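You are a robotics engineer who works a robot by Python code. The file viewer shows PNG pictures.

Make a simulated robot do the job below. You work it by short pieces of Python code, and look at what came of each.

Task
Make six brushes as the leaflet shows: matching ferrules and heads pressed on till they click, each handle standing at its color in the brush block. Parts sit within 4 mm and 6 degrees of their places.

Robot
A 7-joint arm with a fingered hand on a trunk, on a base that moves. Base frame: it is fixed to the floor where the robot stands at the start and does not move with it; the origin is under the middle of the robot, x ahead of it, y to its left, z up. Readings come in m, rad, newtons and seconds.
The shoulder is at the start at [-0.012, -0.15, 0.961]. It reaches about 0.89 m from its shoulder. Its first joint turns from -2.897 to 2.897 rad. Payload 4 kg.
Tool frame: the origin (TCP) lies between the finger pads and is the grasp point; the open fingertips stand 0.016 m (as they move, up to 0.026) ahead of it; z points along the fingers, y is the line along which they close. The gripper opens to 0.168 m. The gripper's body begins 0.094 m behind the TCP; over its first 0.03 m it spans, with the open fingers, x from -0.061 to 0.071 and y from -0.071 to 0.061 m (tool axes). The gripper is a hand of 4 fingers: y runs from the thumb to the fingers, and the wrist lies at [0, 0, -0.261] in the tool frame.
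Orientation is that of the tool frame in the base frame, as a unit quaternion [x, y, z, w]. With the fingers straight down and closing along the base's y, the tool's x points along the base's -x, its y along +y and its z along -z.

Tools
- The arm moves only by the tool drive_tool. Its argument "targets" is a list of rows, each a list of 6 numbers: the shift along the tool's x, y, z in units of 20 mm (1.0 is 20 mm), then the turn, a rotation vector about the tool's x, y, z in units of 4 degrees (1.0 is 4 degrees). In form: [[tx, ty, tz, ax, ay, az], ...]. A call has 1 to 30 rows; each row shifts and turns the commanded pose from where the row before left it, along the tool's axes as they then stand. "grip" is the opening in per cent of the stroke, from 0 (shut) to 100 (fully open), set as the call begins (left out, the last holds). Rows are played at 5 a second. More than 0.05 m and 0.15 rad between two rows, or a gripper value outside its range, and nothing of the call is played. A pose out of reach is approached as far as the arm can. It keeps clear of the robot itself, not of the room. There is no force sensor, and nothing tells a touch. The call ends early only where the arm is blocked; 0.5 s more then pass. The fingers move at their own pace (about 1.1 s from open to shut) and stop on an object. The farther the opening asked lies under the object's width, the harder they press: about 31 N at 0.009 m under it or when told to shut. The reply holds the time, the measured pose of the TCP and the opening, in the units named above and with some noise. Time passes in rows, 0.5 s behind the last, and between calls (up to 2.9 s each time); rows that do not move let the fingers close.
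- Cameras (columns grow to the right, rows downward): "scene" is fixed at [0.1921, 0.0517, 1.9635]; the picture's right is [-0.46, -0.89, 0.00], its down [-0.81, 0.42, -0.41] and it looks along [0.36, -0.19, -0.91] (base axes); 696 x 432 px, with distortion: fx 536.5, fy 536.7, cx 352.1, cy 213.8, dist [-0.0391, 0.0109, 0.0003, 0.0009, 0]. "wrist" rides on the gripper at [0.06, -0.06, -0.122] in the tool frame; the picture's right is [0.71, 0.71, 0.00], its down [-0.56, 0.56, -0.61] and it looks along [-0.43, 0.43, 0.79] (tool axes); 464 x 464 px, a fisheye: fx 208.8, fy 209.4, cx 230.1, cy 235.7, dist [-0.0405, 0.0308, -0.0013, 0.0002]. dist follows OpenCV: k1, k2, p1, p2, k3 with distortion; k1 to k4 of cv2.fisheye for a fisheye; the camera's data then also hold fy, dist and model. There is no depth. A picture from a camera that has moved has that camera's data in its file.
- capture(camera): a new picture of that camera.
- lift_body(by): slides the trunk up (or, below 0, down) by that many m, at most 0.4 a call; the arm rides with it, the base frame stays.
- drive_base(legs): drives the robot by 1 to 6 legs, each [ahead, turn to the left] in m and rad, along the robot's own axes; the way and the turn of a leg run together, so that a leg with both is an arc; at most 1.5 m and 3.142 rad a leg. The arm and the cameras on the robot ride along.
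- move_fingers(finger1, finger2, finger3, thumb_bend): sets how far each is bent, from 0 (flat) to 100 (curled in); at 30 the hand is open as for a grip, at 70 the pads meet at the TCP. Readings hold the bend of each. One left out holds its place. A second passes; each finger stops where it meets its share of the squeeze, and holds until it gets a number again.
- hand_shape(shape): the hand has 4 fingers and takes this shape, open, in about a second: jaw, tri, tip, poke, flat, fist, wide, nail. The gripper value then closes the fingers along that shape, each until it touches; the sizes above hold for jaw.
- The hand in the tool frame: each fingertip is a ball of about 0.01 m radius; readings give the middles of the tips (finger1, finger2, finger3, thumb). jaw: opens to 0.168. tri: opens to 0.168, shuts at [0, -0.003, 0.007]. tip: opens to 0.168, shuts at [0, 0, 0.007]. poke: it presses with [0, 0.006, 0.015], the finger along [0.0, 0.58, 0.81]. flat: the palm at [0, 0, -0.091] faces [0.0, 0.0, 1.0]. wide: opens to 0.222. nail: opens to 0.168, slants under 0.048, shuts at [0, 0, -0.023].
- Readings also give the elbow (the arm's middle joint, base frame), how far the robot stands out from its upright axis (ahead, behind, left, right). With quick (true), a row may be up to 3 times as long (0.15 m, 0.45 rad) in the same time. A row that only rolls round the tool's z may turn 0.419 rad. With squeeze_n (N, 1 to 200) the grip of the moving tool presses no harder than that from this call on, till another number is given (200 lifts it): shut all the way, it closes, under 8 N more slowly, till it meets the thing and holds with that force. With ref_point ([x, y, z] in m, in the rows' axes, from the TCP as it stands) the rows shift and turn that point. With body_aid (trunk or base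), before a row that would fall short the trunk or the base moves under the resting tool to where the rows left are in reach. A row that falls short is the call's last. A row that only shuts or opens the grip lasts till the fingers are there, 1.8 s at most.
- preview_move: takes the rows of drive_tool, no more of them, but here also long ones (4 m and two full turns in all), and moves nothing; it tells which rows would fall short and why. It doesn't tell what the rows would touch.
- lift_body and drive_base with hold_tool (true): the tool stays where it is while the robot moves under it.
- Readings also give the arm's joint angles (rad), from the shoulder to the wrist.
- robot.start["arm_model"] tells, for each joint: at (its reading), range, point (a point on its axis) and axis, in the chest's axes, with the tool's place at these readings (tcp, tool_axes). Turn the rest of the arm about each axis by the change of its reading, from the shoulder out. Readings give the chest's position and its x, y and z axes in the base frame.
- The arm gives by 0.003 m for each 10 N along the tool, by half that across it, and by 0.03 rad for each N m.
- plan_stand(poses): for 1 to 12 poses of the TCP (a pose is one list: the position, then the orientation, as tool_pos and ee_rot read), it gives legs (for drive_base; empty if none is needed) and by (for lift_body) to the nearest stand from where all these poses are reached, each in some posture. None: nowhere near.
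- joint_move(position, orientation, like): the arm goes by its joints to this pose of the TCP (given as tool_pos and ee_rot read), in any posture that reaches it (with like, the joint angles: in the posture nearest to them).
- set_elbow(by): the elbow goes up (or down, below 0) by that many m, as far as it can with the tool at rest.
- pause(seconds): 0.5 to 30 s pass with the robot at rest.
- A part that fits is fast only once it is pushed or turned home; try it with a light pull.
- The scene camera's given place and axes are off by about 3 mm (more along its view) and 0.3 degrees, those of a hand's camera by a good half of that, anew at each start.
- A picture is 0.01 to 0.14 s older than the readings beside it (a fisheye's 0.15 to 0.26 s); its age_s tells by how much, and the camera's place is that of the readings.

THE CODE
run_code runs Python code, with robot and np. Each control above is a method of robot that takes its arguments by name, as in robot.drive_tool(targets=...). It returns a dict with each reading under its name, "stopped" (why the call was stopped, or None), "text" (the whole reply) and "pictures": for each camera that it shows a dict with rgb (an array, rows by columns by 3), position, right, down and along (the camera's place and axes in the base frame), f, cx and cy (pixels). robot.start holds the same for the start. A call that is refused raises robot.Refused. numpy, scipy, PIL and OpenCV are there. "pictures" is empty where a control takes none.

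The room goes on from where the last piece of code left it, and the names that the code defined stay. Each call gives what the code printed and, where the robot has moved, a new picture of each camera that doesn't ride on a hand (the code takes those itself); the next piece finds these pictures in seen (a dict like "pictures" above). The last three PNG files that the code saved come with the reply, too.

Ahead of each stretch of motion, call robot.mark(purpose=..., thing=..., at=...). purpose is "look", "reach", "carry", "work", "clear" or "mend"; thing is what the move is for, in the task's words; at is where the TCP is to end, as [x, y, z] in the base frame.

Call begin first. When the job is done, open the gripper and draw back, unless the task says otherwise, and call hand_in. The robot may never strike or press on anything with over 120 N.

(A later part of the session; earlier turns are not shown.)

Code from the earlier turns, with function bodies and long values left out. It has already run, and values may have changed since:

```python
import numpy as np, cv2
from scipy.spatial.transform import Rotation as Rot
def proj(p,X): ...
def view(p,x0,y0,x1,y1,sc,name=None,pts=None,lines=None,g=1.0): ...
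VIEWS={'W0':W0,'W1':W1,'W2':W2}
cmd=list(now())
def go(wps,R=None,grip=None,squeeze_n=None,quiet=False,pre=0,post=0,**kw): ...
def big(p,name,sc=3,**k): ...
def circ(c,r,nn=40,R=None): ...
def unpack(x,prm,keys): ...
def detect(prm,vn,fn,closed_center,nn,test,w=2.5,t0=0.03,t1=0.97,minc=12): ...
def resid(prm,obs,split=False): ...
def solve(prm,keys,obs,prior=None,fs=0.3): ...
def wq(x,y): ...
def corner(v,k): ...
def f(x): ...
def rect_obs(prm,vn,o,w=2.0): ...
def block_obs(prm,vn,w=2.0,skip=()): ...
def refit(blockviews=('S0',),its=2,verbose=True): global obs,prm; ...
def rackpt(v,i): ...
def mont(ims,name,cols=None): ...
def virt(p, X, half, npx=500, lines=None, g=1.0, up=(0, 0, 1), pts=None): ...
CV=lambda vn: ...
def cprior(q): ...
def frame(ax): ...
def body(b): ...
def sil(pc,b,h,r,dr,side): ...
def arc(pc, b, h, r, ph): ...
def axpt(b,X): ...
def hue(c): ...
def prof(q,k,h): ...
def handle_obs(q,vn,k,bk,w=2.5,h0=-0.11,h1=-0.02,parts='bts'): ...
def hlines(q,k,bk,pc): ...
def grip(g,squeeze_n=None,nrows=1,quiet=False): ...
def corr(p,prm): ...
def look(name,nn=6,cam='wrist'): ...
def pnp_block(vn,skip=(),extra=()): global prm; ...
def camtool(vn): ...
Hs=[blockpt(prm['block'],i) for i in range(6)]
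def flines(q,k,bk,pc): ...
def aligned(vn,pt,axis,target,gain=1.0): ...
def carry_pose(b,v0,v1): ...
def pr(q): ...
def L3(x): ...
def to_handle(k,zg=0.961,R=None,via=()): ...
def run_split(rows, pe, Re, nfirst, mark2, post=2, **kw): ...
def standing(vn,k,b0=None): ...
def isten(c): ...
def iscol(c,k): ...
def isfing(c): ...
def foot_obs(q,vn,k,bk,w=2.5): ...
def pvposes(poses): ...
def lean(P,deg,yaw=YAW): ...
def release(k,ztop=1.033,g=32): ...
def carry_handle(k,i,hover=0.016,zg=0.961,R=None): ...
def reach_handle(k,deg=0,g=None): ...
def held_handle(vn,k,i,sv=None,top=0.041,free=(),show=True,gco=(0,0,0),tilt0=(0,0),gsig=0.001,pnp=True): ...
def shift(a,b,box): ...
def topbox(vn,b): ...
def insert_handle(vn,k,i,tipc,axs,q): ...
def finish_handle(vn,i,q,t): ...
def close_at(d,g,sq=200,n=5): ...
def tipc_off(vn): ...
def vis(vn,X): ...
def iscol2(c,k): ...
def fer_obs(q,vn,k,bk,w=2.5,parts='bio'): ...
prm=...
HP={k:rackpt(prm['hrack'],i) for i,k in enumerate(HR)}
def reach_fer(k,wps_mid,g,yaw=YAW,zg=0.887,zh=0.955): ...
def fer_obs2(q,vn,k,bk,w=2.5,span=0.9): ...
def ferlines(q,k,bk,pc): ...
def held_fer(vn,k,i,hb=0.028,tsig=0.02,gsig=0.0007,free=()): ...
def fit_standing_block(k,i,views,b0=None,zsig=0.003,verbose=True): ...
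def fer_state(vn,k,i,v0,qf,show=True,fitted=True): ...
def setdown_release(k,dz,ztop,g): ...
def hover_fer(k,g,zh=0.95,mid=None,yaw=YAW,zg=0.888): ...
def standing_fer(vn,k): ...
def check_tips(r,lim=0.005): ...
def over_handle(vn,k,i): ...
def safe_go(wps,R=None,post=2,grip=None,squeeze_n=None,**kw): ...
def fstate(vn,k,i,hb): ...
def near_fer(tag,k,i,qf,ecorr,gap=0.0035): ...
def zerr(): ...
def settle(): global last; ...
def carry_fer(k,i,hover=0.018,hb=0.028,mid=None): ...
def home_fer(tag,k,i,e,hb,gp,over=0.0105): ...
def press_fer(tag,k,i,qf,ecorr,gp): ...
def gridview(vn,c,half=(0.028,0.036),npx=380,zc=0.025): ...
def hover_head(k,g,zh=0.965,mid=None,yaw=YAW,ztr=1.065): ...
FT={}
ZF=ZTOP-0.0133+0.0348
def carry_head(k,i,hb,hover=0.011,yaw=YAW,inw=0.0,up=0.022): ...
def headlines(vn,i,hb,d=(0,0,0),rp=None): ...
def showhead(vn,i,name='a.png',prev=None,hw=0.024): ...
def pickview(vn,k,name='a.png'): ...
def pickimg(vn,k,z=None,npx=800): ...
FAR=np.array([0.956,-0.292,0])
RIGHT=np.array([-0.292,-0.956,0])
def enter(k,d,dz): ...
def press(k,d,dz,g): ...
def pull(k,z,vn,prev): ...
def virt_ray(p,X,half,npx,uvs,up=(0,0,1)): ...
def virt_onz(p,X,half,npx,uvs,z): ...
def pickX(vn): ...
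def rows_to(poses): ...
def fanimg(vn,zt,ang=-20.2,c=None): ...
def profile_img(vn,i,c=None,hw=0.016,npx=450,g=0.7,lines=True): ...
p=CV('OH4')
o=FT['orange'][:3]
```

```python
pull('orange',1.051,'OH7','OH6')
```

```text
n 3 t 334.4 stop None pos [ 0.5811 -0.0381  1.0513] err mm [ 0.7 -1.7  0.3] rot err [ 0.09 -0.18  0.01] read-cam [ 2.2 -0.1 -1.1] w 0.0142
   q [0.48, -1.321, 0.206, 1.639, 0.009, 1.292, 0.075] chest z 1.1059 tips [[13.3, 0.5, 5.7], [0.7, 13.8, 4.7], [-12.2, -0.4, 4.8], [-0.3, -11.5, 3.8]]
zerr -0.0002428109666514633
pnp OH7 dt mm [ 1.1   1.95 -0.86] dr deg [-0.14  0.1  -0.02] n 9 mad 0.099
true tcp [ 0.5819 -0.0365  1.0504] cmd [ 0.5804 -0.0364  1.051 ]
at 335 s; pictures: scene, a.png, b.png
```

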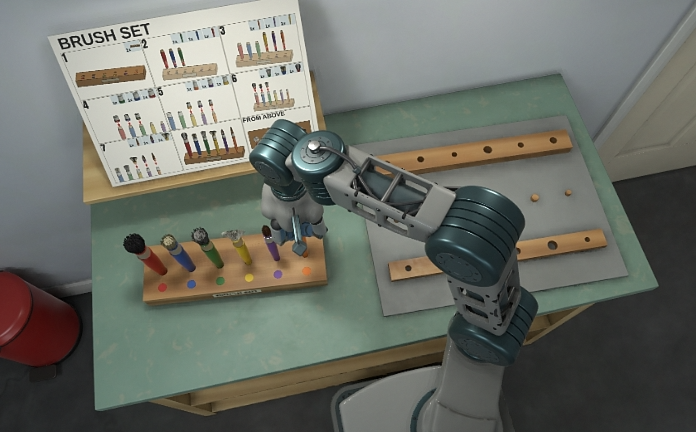

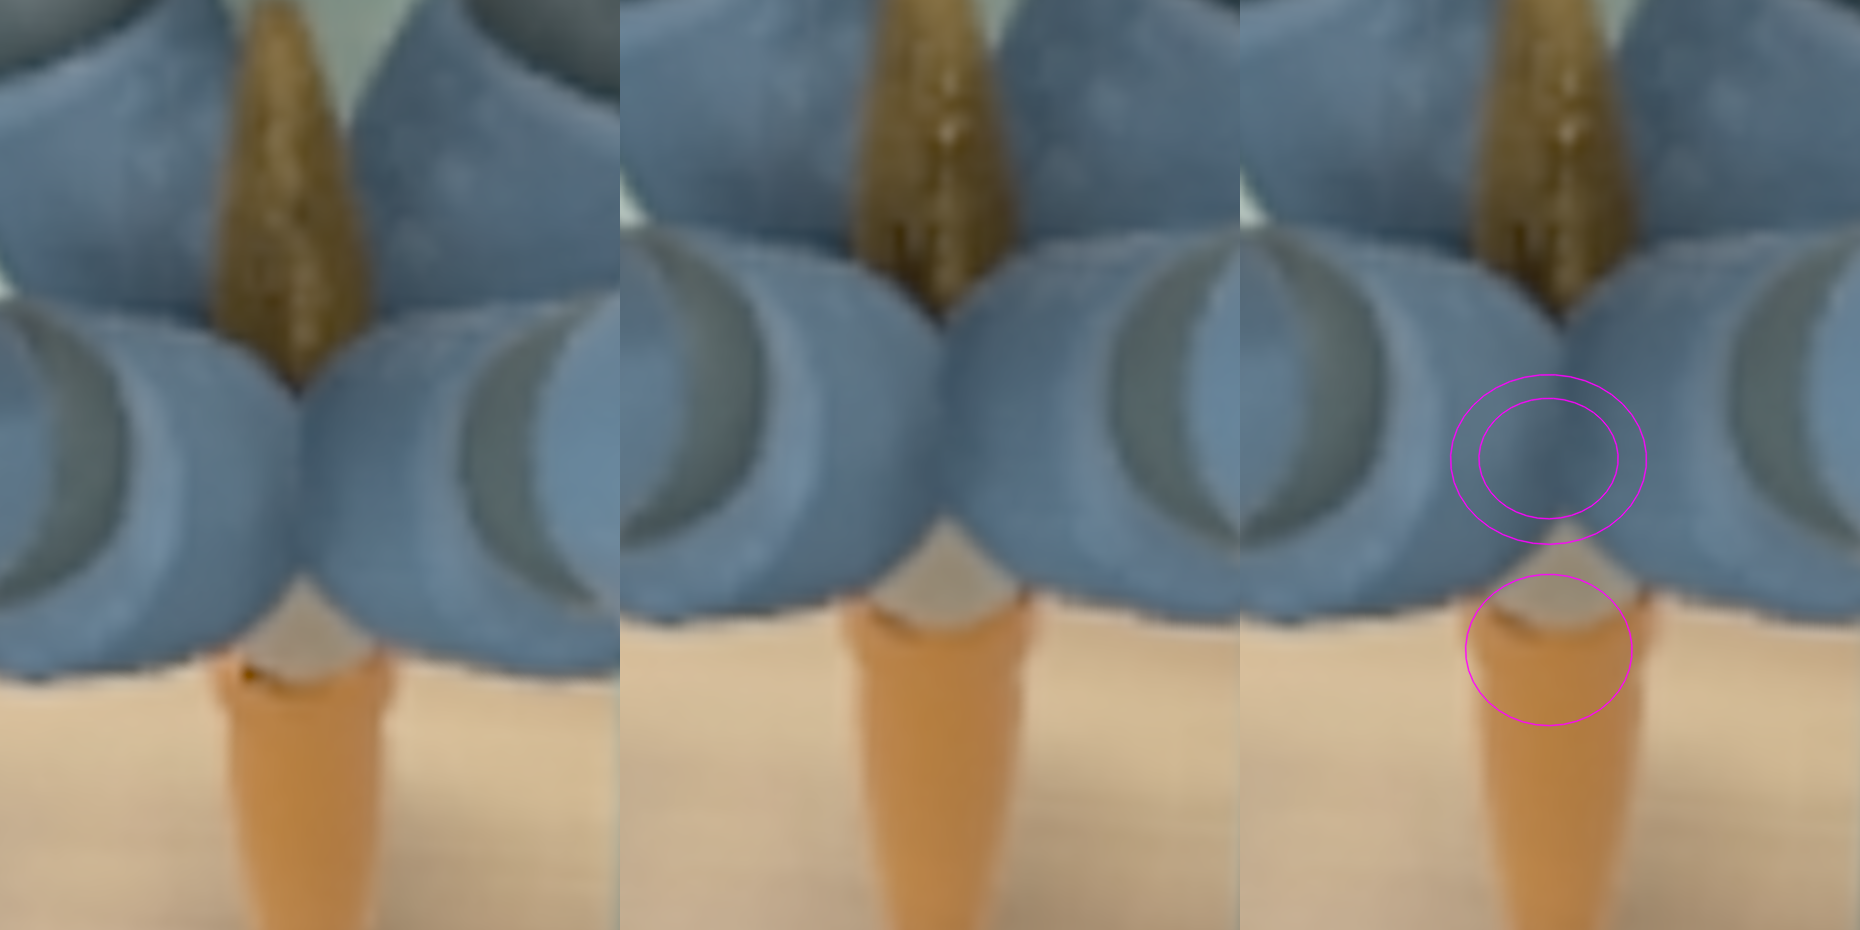

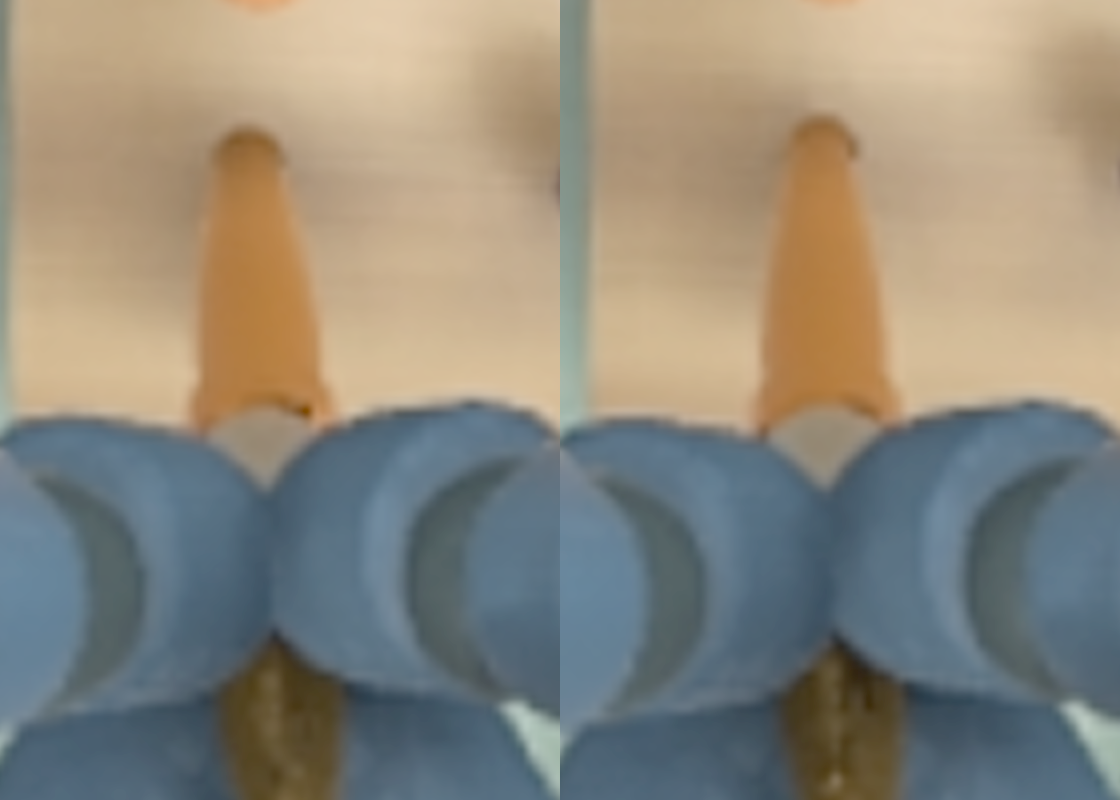

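```python
go([cmd[0]-0.0006*RIGHT-[0,0,0.0085]],v=0.03,v0=0.02,v1=0.01,quiet=True)
release('orange head',1.099,24)
look('OH8',4)
G=np.r_[(cmd[0]+0.135*RIGHT-0.05*FAR)[:2],1.115]
robot.mark(purpose='clear',thing='orange head',at=L3(G))
safe_go([cmd[0]+0.02*RIGHT-0.008*FAR+[0,0,0.014],G],rad=0.015,v=0.18,v0=0.06,v1=0.02,acc=0.3,grip=60,post=0); settle()
look('END',12); look('SEND',12,'scene'); big(CV('END'),'a.png',3); big(CV('OH8'),'b.png',3)
view(VIEWS['SEND'],110,205,340,315,7,'c.png')
```

```text
n 6 t 338.8 stop None pos [ 0.4928 -0.15    1.1151] err mm [-0.6  0.4  0.1] rot err [-0.04 -0.21 -0.04] read-cam [ 2.5 -1.1  0.1] w 0.1004
   q [0.682, -1.377, -0.183, 1.857, 0.026, 1.463, -0.089] chest z 1.1059 tips [[60.5, -0.8, 6.6], [-0.5, 59.7, 6.6], [-59.8, 0.5, 6.8], [0.0, -59.9, 7.2]]
at 339 s; pictures: scene, a.png, b.png, c.png
```

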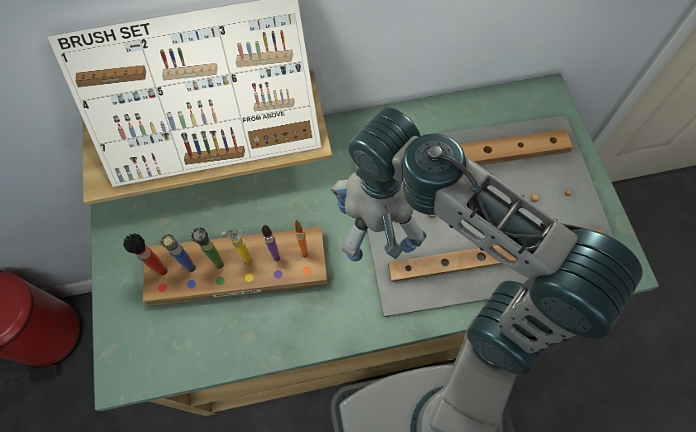

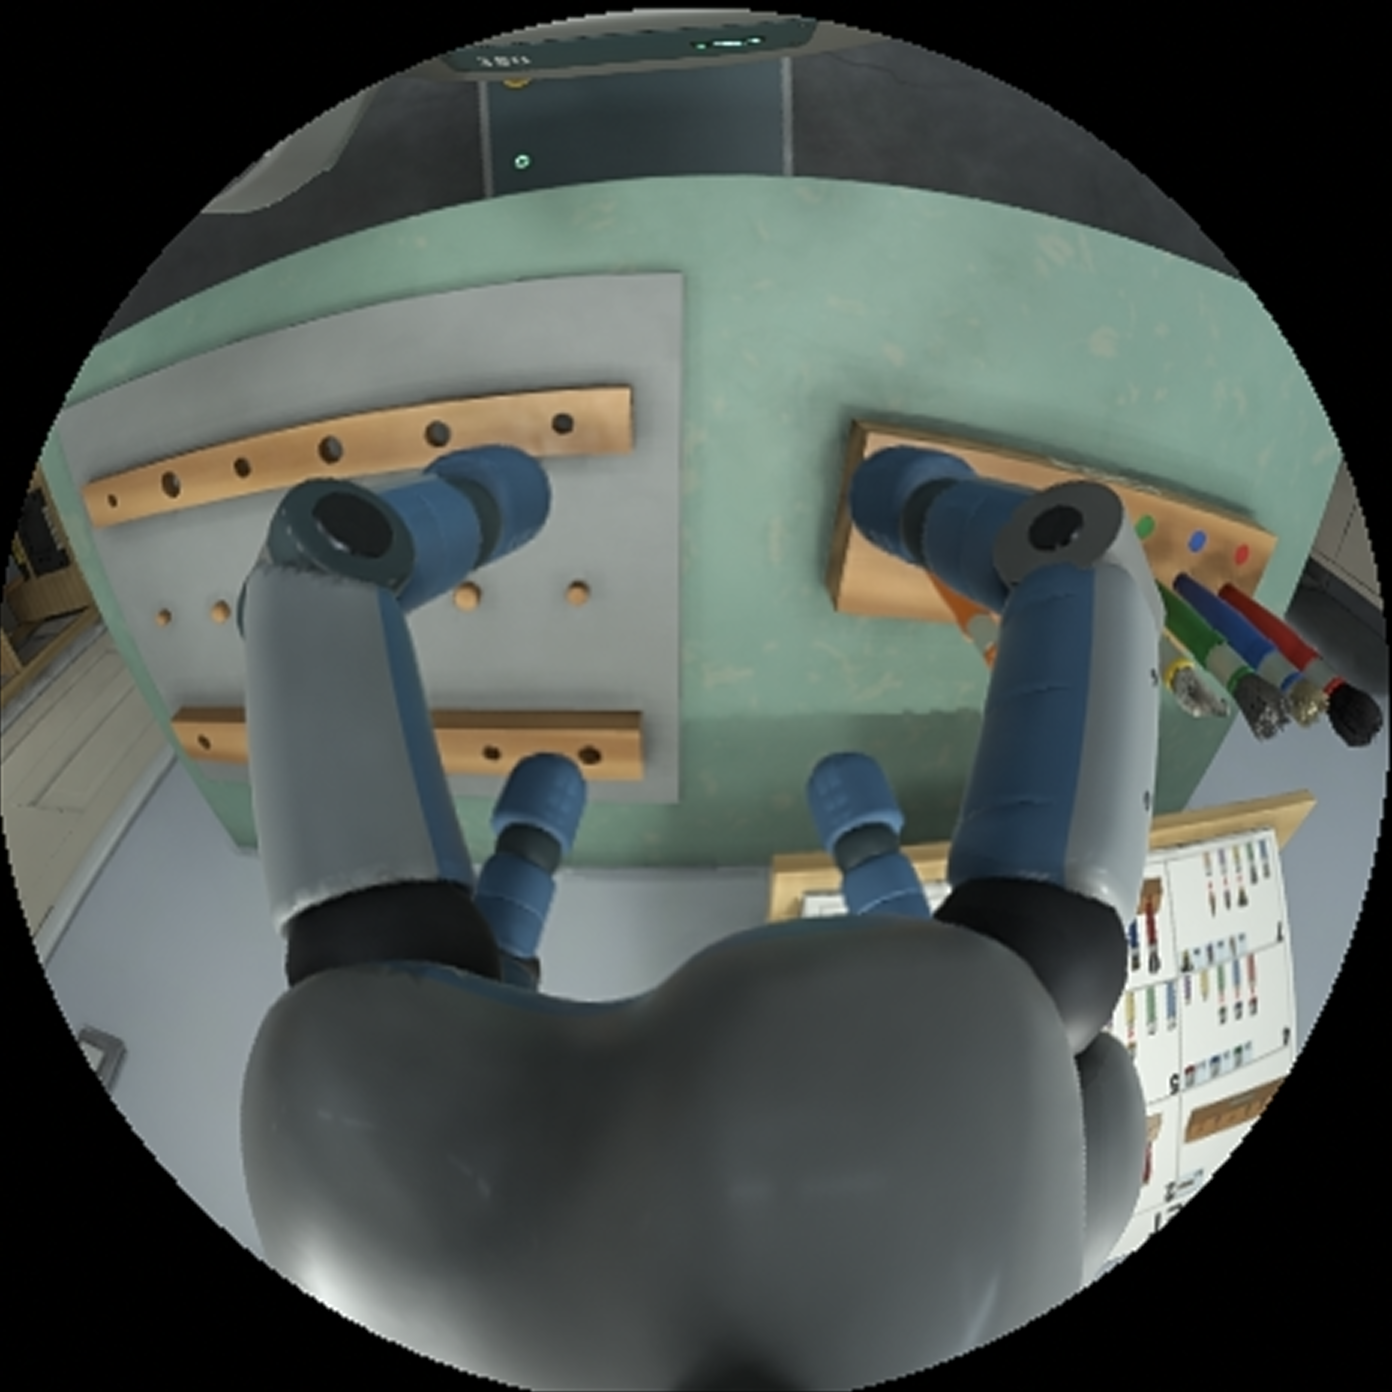

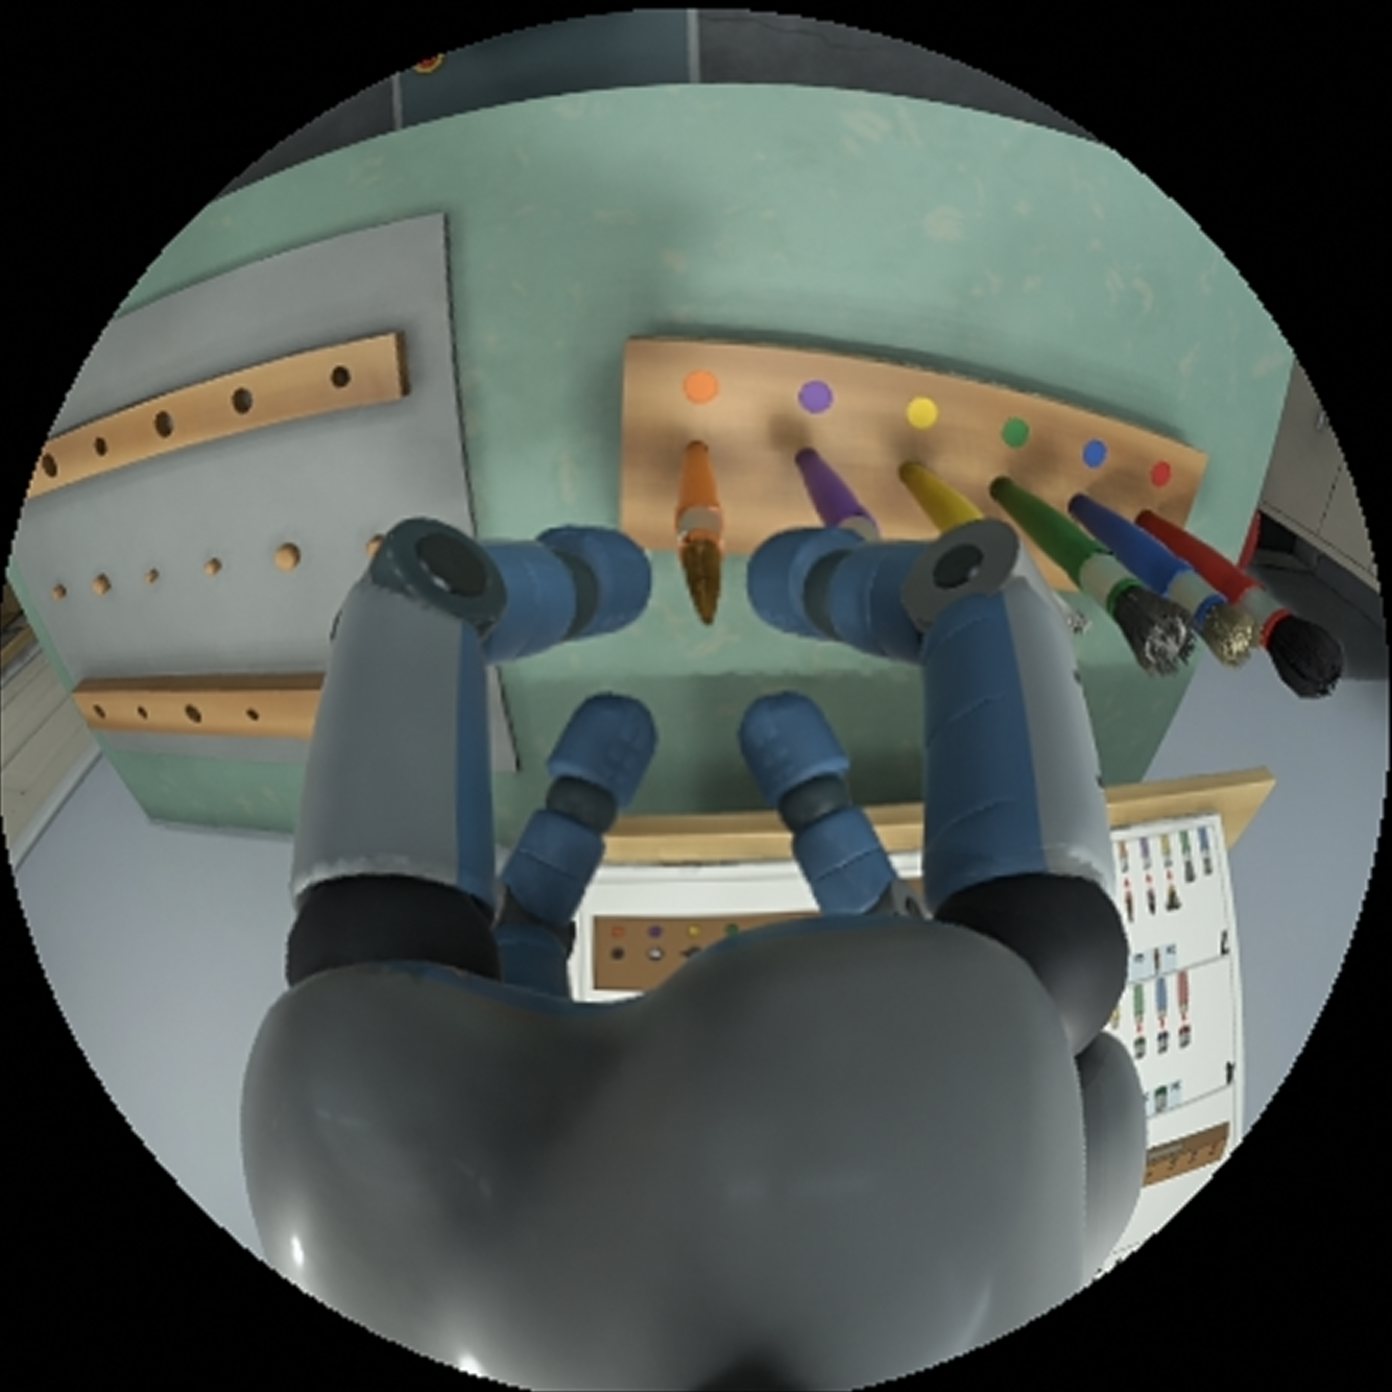

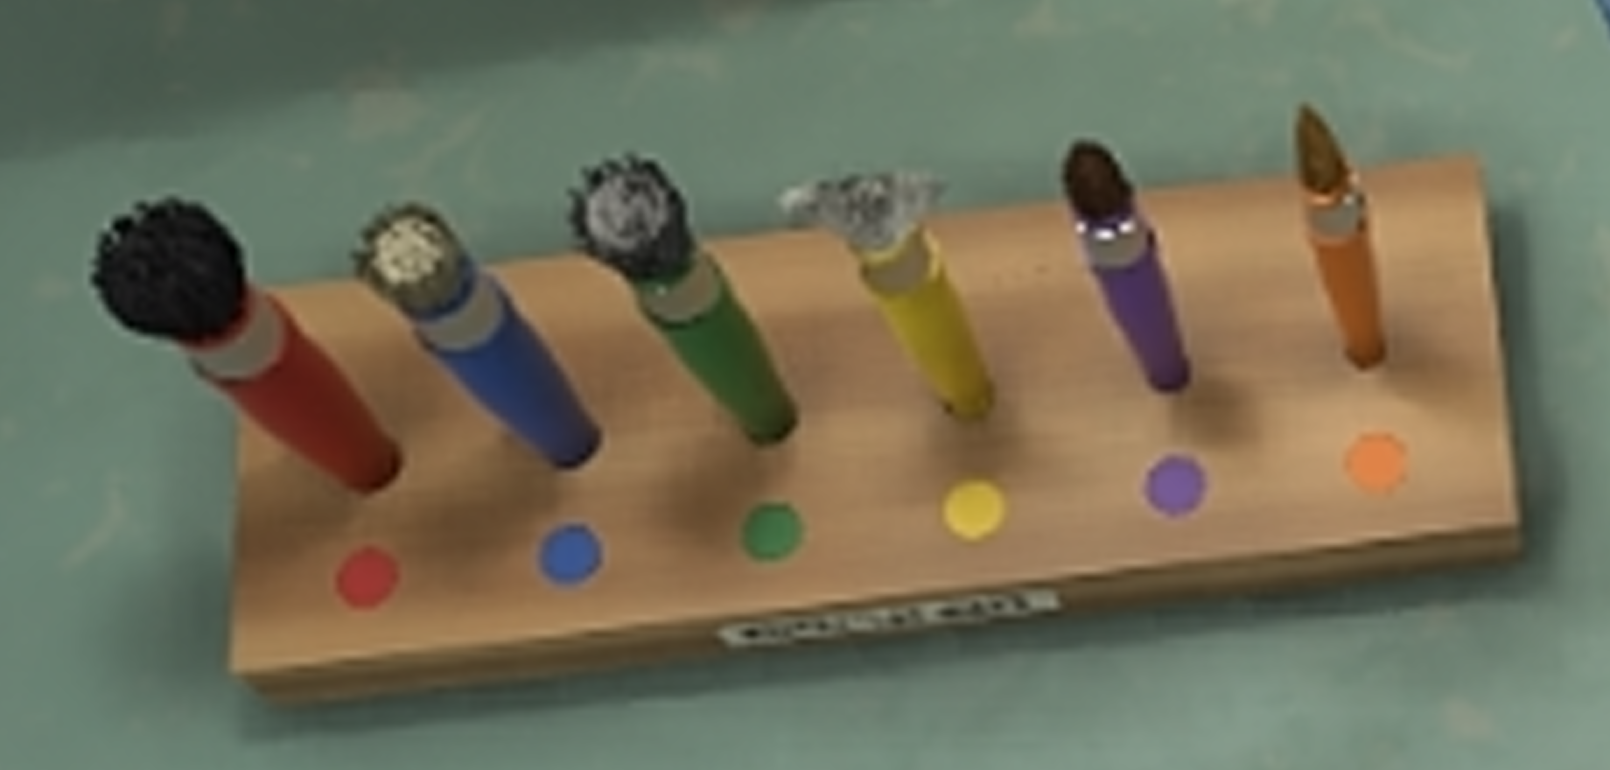

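```python
pnp_block('OH8',skip=tuple(range(6))); pnp_block('END',skip=tuple(range(6)))
ims=[profile_img(v,i,lines=l,npx=310) for l in (False,True) for v,i in [('OH8',0),('OH8',1),('OH8',2),('OH4',3),('PH8',4),('OH8',5)]]
mont(ims,'a.png',6)
tops=[0.045,0.028,0.037,0.033,0.041,0.052]
def axl(i): return [np.array([np.r_[Hs[i][:2],0.8926],np.r_[Hs[i][:2],ZF+tops[i]-0.003]]),circ(np.r_[Hs[i][:2],ZF],0.0128-0.001*i)]
ps=CV('SEND')
mont([virt(ps,np.r_[Hs[i][:2],0.99],(0.028,0.05),310,axl(i) if l else None,0.8) for l in (False,True) for i in range(6)],'b.png',6)
def topview(vn,z,half=0.035,npx=600):
    p=CV(vn); c=np.r_[Hs[3][:2],z]; R=Rot.from_euler('z',-20.2,degrees=True); ex=R.apply([0,-1,0]); ey=R.apply([-1,0,0])
    gx,gy=np.meshgrid(np.linspace(-half,half,npx),np.linspace(-half,half,npx))
    U=proj(p,(c+gx[...,None]*ex+gy[...,None]*ey).reshape(-1,3)).reshape(npx,npx,2).astype(np.float32)
    im=np.clip(cv2.remap(p['f32'].astype(np.float32),U[...,0],U[...,1],cv2.INTER_CUBIC),0,255).astype(np.uint8)
    for a in (-6,0,6):
        d=np.array([np.cos(np.radians(a)),np.sin(np.radians(a))])*npx*0.48
        for s in (-1,1): cv2.line(im,tuple((npx/2+s*d*0.72).astype(int)),tuple((npx/2+s*d).astype(int)),(255,0,255),1,cv2.LINE_AA)
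    return im
mont([topview(v,1.0515) for v in ['SEND','OH4','END']],'c.png')
```

```text
pnp OH8 dt mm [-1.21  3.06 -0.38] dr deg [-0.18 -0.14  0.  ] n 9 mad 0.108
pnp END dt mm [-0.03  0.65  0.41] dr deg [-0.09 -0.06  0.01] n 5 mad 0.082
at 339 s; pictures: a.png, b.png, c.png
```

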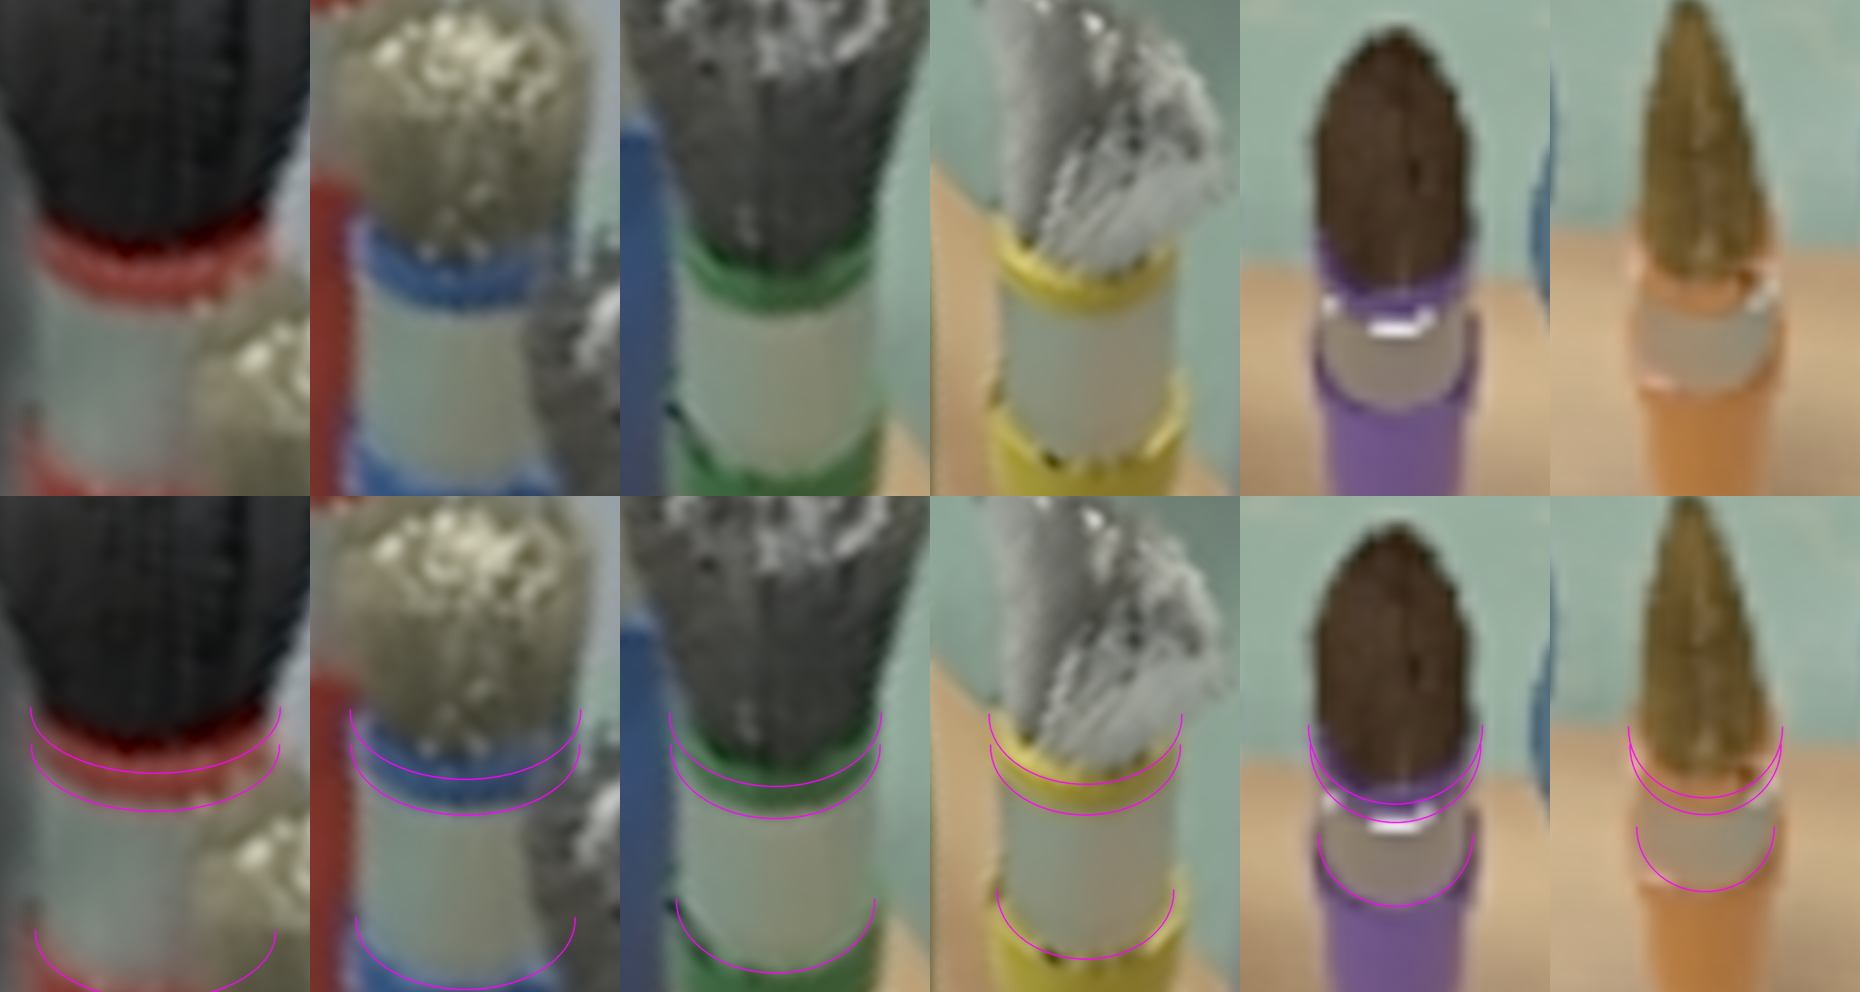

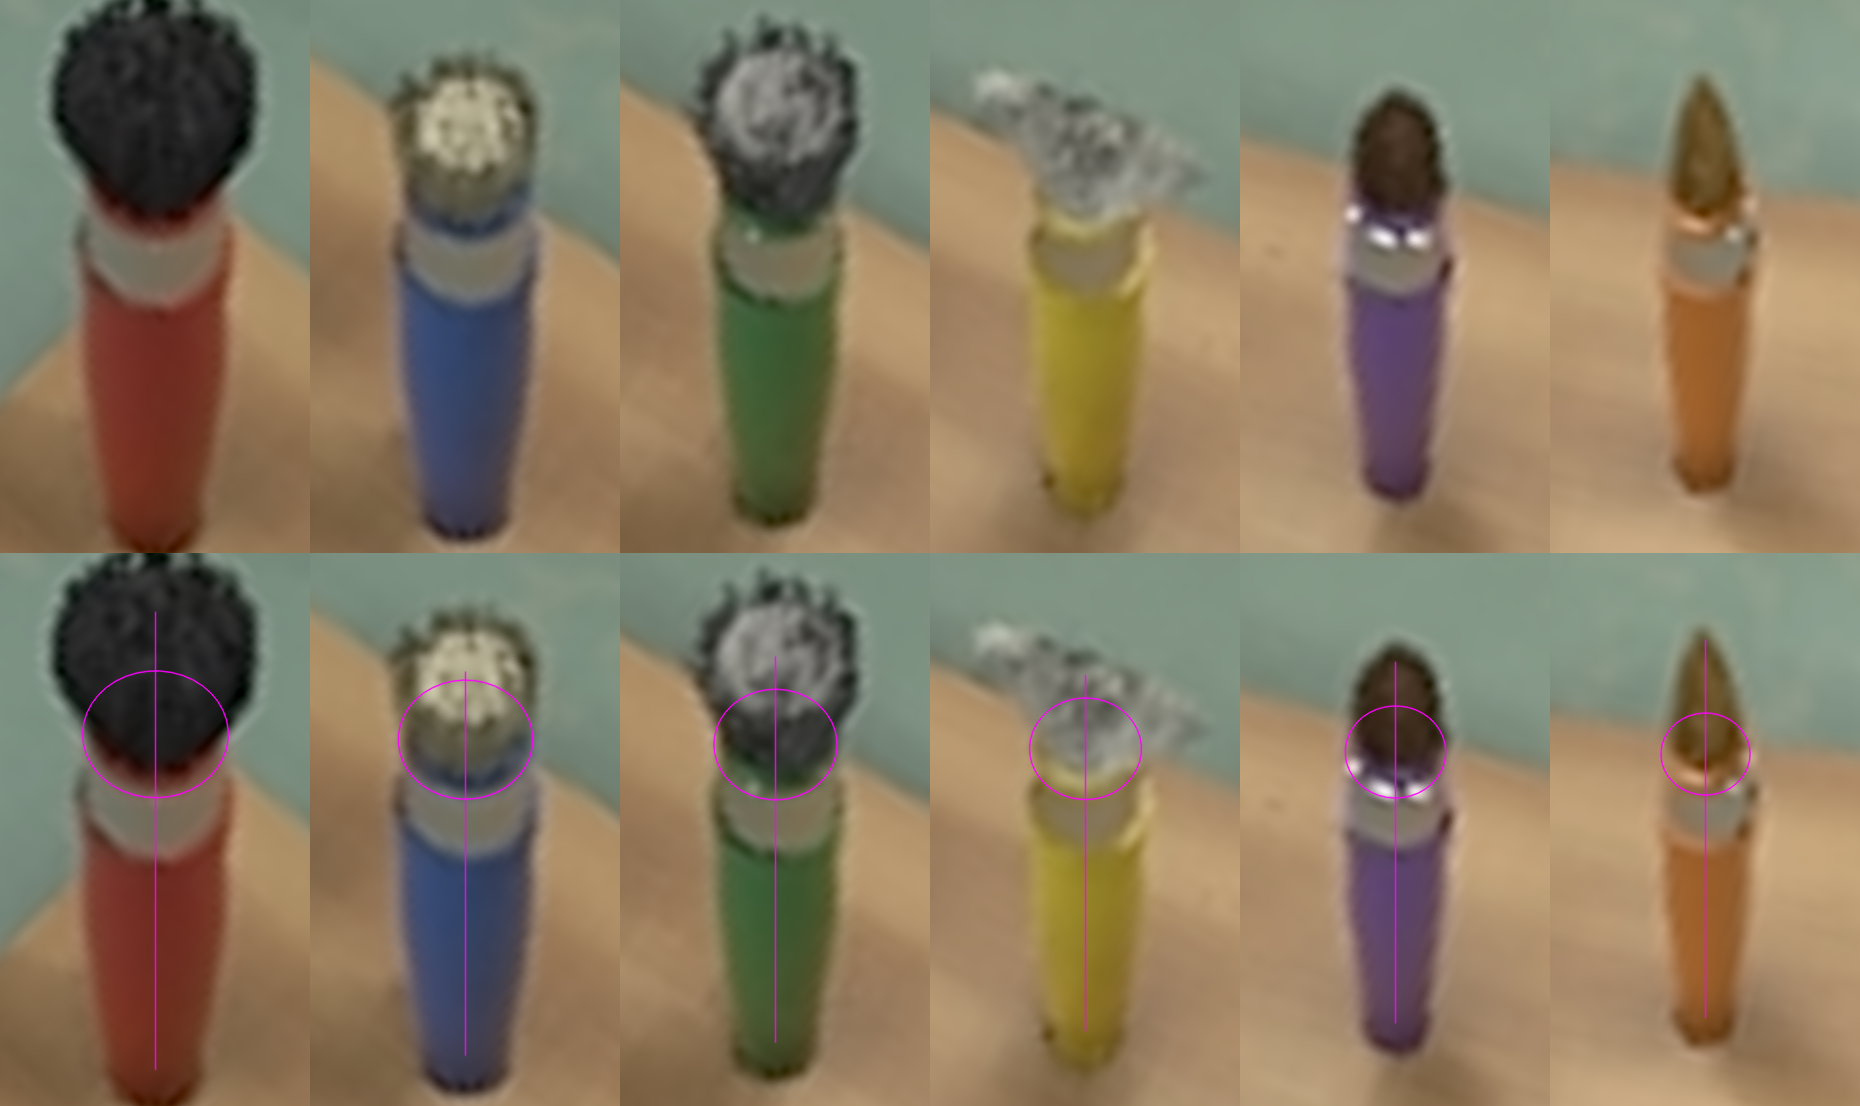

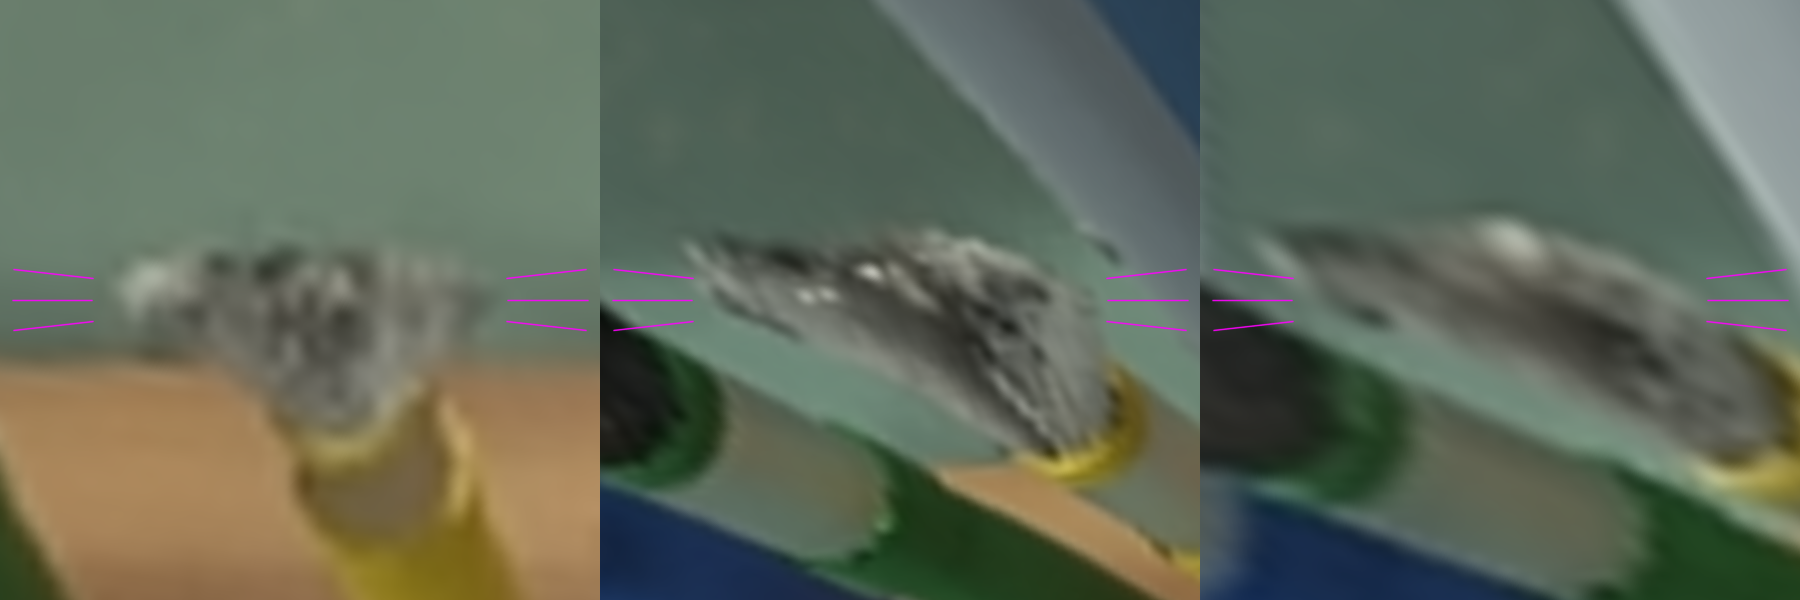

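```python
p2=CV('YH2'); X2=pickX('YH2')+[0,0,0.014]
ol=[(515,705),(400,600),(280,485),(200,385),(192,315),(280,245),(420,190),(560,225),(740,230),(920,225),(1100,230),(1200,290),(1292,368),(1200,480),(1080,590),(955,720)]
C,D=virt_ray(p2,X2,(0.03,0.016),1500,ol)
# fan's base centre in that view, from the collar
cc=virt_onz(p2,pickX('YH2'),(0.036,0.04),800,[(393,595)],pickX('YH2')[2]-0.012+0.002)[0]
Rr=Rot.from_euler('z',-17.8,degrees=True); n=Rr.apply([1,0,0]); ly=Rr.apply([0,1,0]); cc=cc+n*0.0098
P=C+D*(((cc-C)@n)/(D@n))[:,None]; OL=np.c_[(P-cc)@ly,P[:,2]-cc[2]]
print(np.round(OL*1e3,1).tolist())
def fanline(c,z0,ang):
    R=Rot.from_euler('z',ang,degrees=True); return np.r_[c,z0]+R.apply(np.c_[0*OL[:,0],OL[:,0],OL[:,1]])
ims=[]
for vn in ['SEND','OH4','END']:
    for da in (None,-8,-4,0,4):
        ims.append(virt(CV(vn),np.r_[Hs[3][:2],ZF+0.016],(0.028,0.028),380,None if da is None else [fanline(Hs[3][:2],ZF,-20.2+da)],0.8))
mont(ims,'a.png',5)
ims=[]
for vn in ['SG7','GH2']:
    for da in (None,-8,-4,0,4):
        ims.append(virt(CV(vn),HP['yellow']+[0,0,0.018],(0.028,0.028),380,None if da is None else [fanline(HP['yellow'][:2],0.8732,-17.8+da)],0.8))
mont(ims,'b.png',5)
```

```text
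[[10.3, 0.7], [14.9, 9.0], [19.2, 17.4], [21.7, 24.2], [21.5, 28.8], [17.6, 33.2], [12.0, 36.7], [6.8, 34.9], [0.1, 34.9], [-6.7, 35.5], [-13.4, 35.4], [-17.4, 32.0], [-21.5, 27.3], [-18.7, 19.6], [-14.4, 11.3], [-9.6, 0.5]]
at 339 s; pictures: a.png, b.png
```

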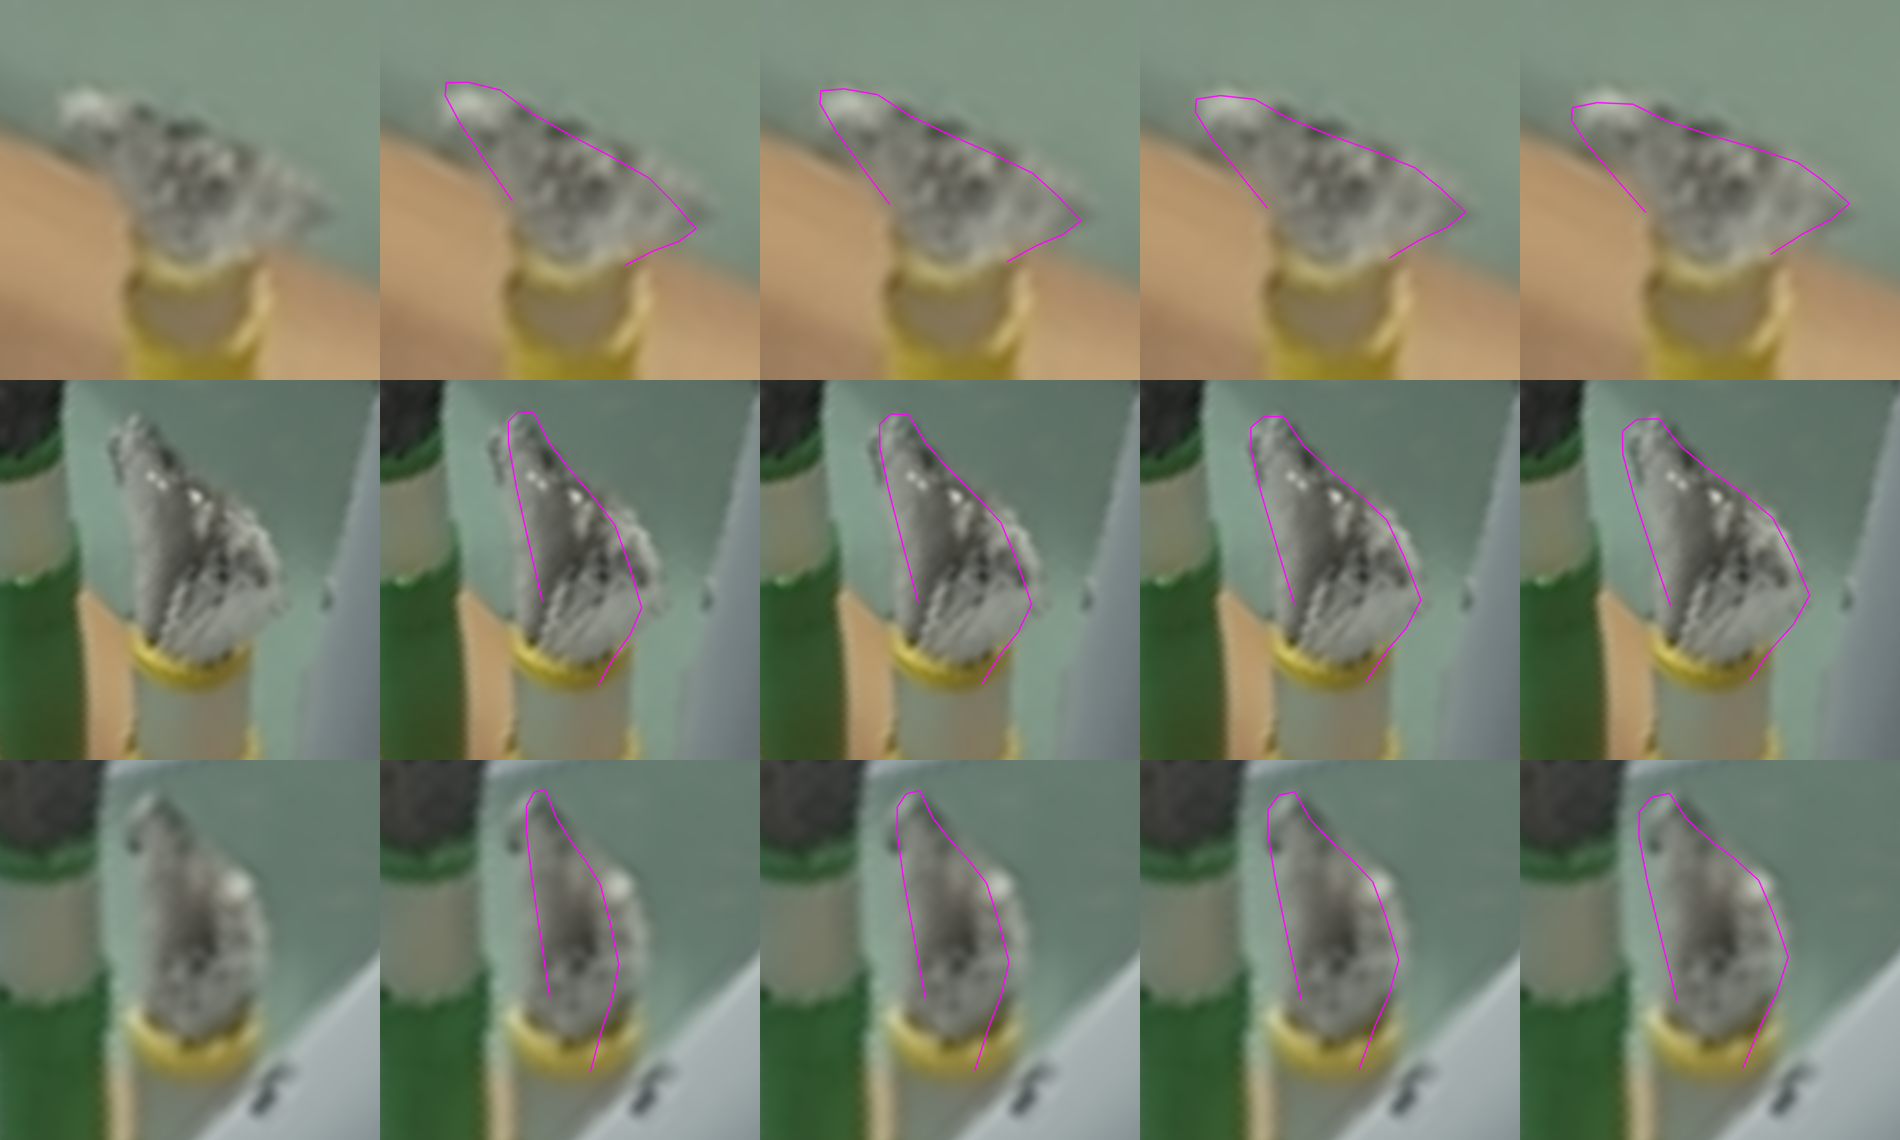

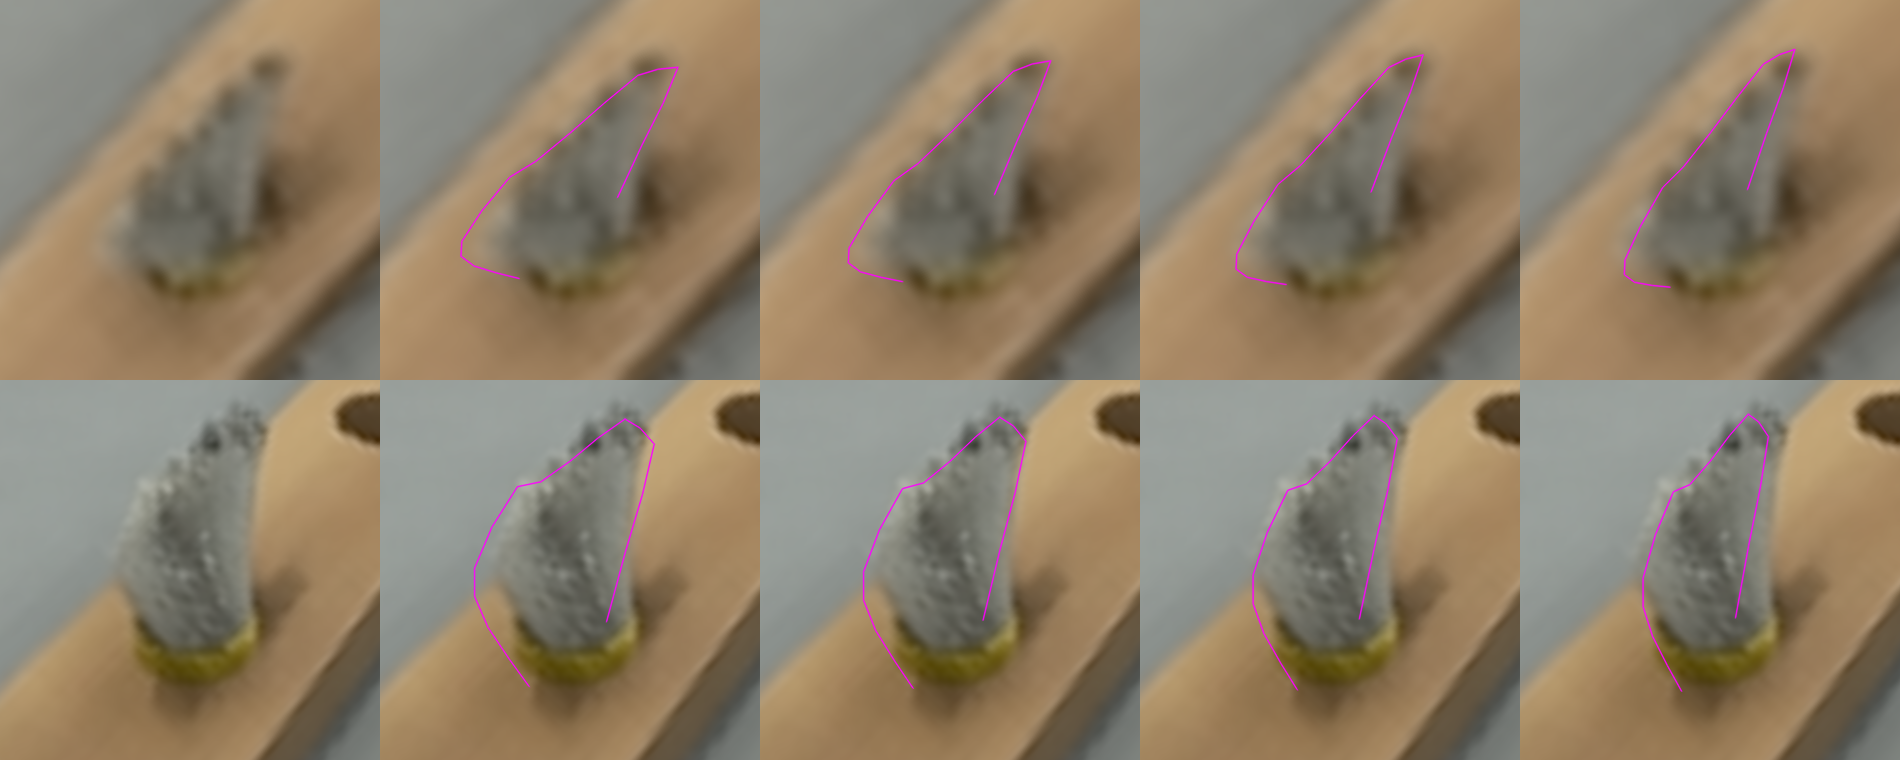

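```python
def axis_profile(vn,c,z0,z1,n=600):
    # colours along the picture of a vertical line through c
    p=CV(vn); X=np.c_[np.tile(c,(n,1)),np.linspace(z0,z1,n)]; U=proj(p,X).astype(np.float32)
    return X[:,2],cv2.remap(p['f32'].astype(np.float32),U[None,:,0],U[None,:,1],cv2.INTER_LINEAR)[0]
def rays2d(vn,X,half,npx,pts):
    C,D=virt_ray(CV(vn),X,half,npx,pts); return C,D/np.linalg.norm(D,axis=1)[:,None]
# in the rack: collar's near lower edge at rack+2 mm, axis 8.8 mm behind it
X2=pickX('PH2'); C,D=rays2d('PH2',X2,(0.036,0.04),800,[(414,598),(418,238)])
z0=X2[2]-0.012+0.002; E=C+D[0]*(z0-C[2])/D[0,2]; f=D[0]*[1,1,0]; f/=np.linalg.norm(f); A=E+0.0088*f
s=((A-C)@f)/(D[1]@f); L=(C+s*D[1])[2]-z0; print('apparent tip height in rack',L,'view',np.degrees(np.arccos(-D[1,2])))
X8=np.r_[Hs[4][:2],ZF]; C,D=rays2d('PH8',X8,(0.016,0.0256),450,[(226,468),(228,37),(226,595)])
f=D[0]*[1,1,0]; f/=np.linalg.norm(f); B=C+D[2]*(1.0020-C[2])/D[2,2]; A=B+0.0088*f
zc=(C+D[0]*((B-C)@f)/(D[0]@f))[2]; zt=(C+D[1]*((A-C)@f)/(D[1]@f))[2]; va=np.arccos(-D[1,2])
print('collar near edge above rim',zc-ZF,'tip above collar edge',zt-zc,'view',np.degrees(va),'ferrule offset',(A-X8)[:2])
for r_tip in (0.001,0.002):
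    Lr=L-r_tip/np.sin(np.radians(40)); L8=zt-zc-r_tip/np.sin(va)
    print(r_tip,'lean deg',np.degrees((L8-Lr)*np.tan(va)/0.039))
mont([pickimg('PH2','purple'),virt(CV('PH8'),X8+[0,0,0.012],(0.036,0.04),800,None,0.6)],'a.png')
```

```text
apparent tip height in rack 0.040727108505963616 view 39.610396479811584
collar near edge above rim 0.0009101566400597783 tip above collar edge 0.041487768442411976 view 32.56835422768267 ferrule offset [-0.     -0.0001]
0.001 lean deg 0.4304462435809348
0.002 lean deg 0.1470890719657917
at 339 s; pictures: a.png
```

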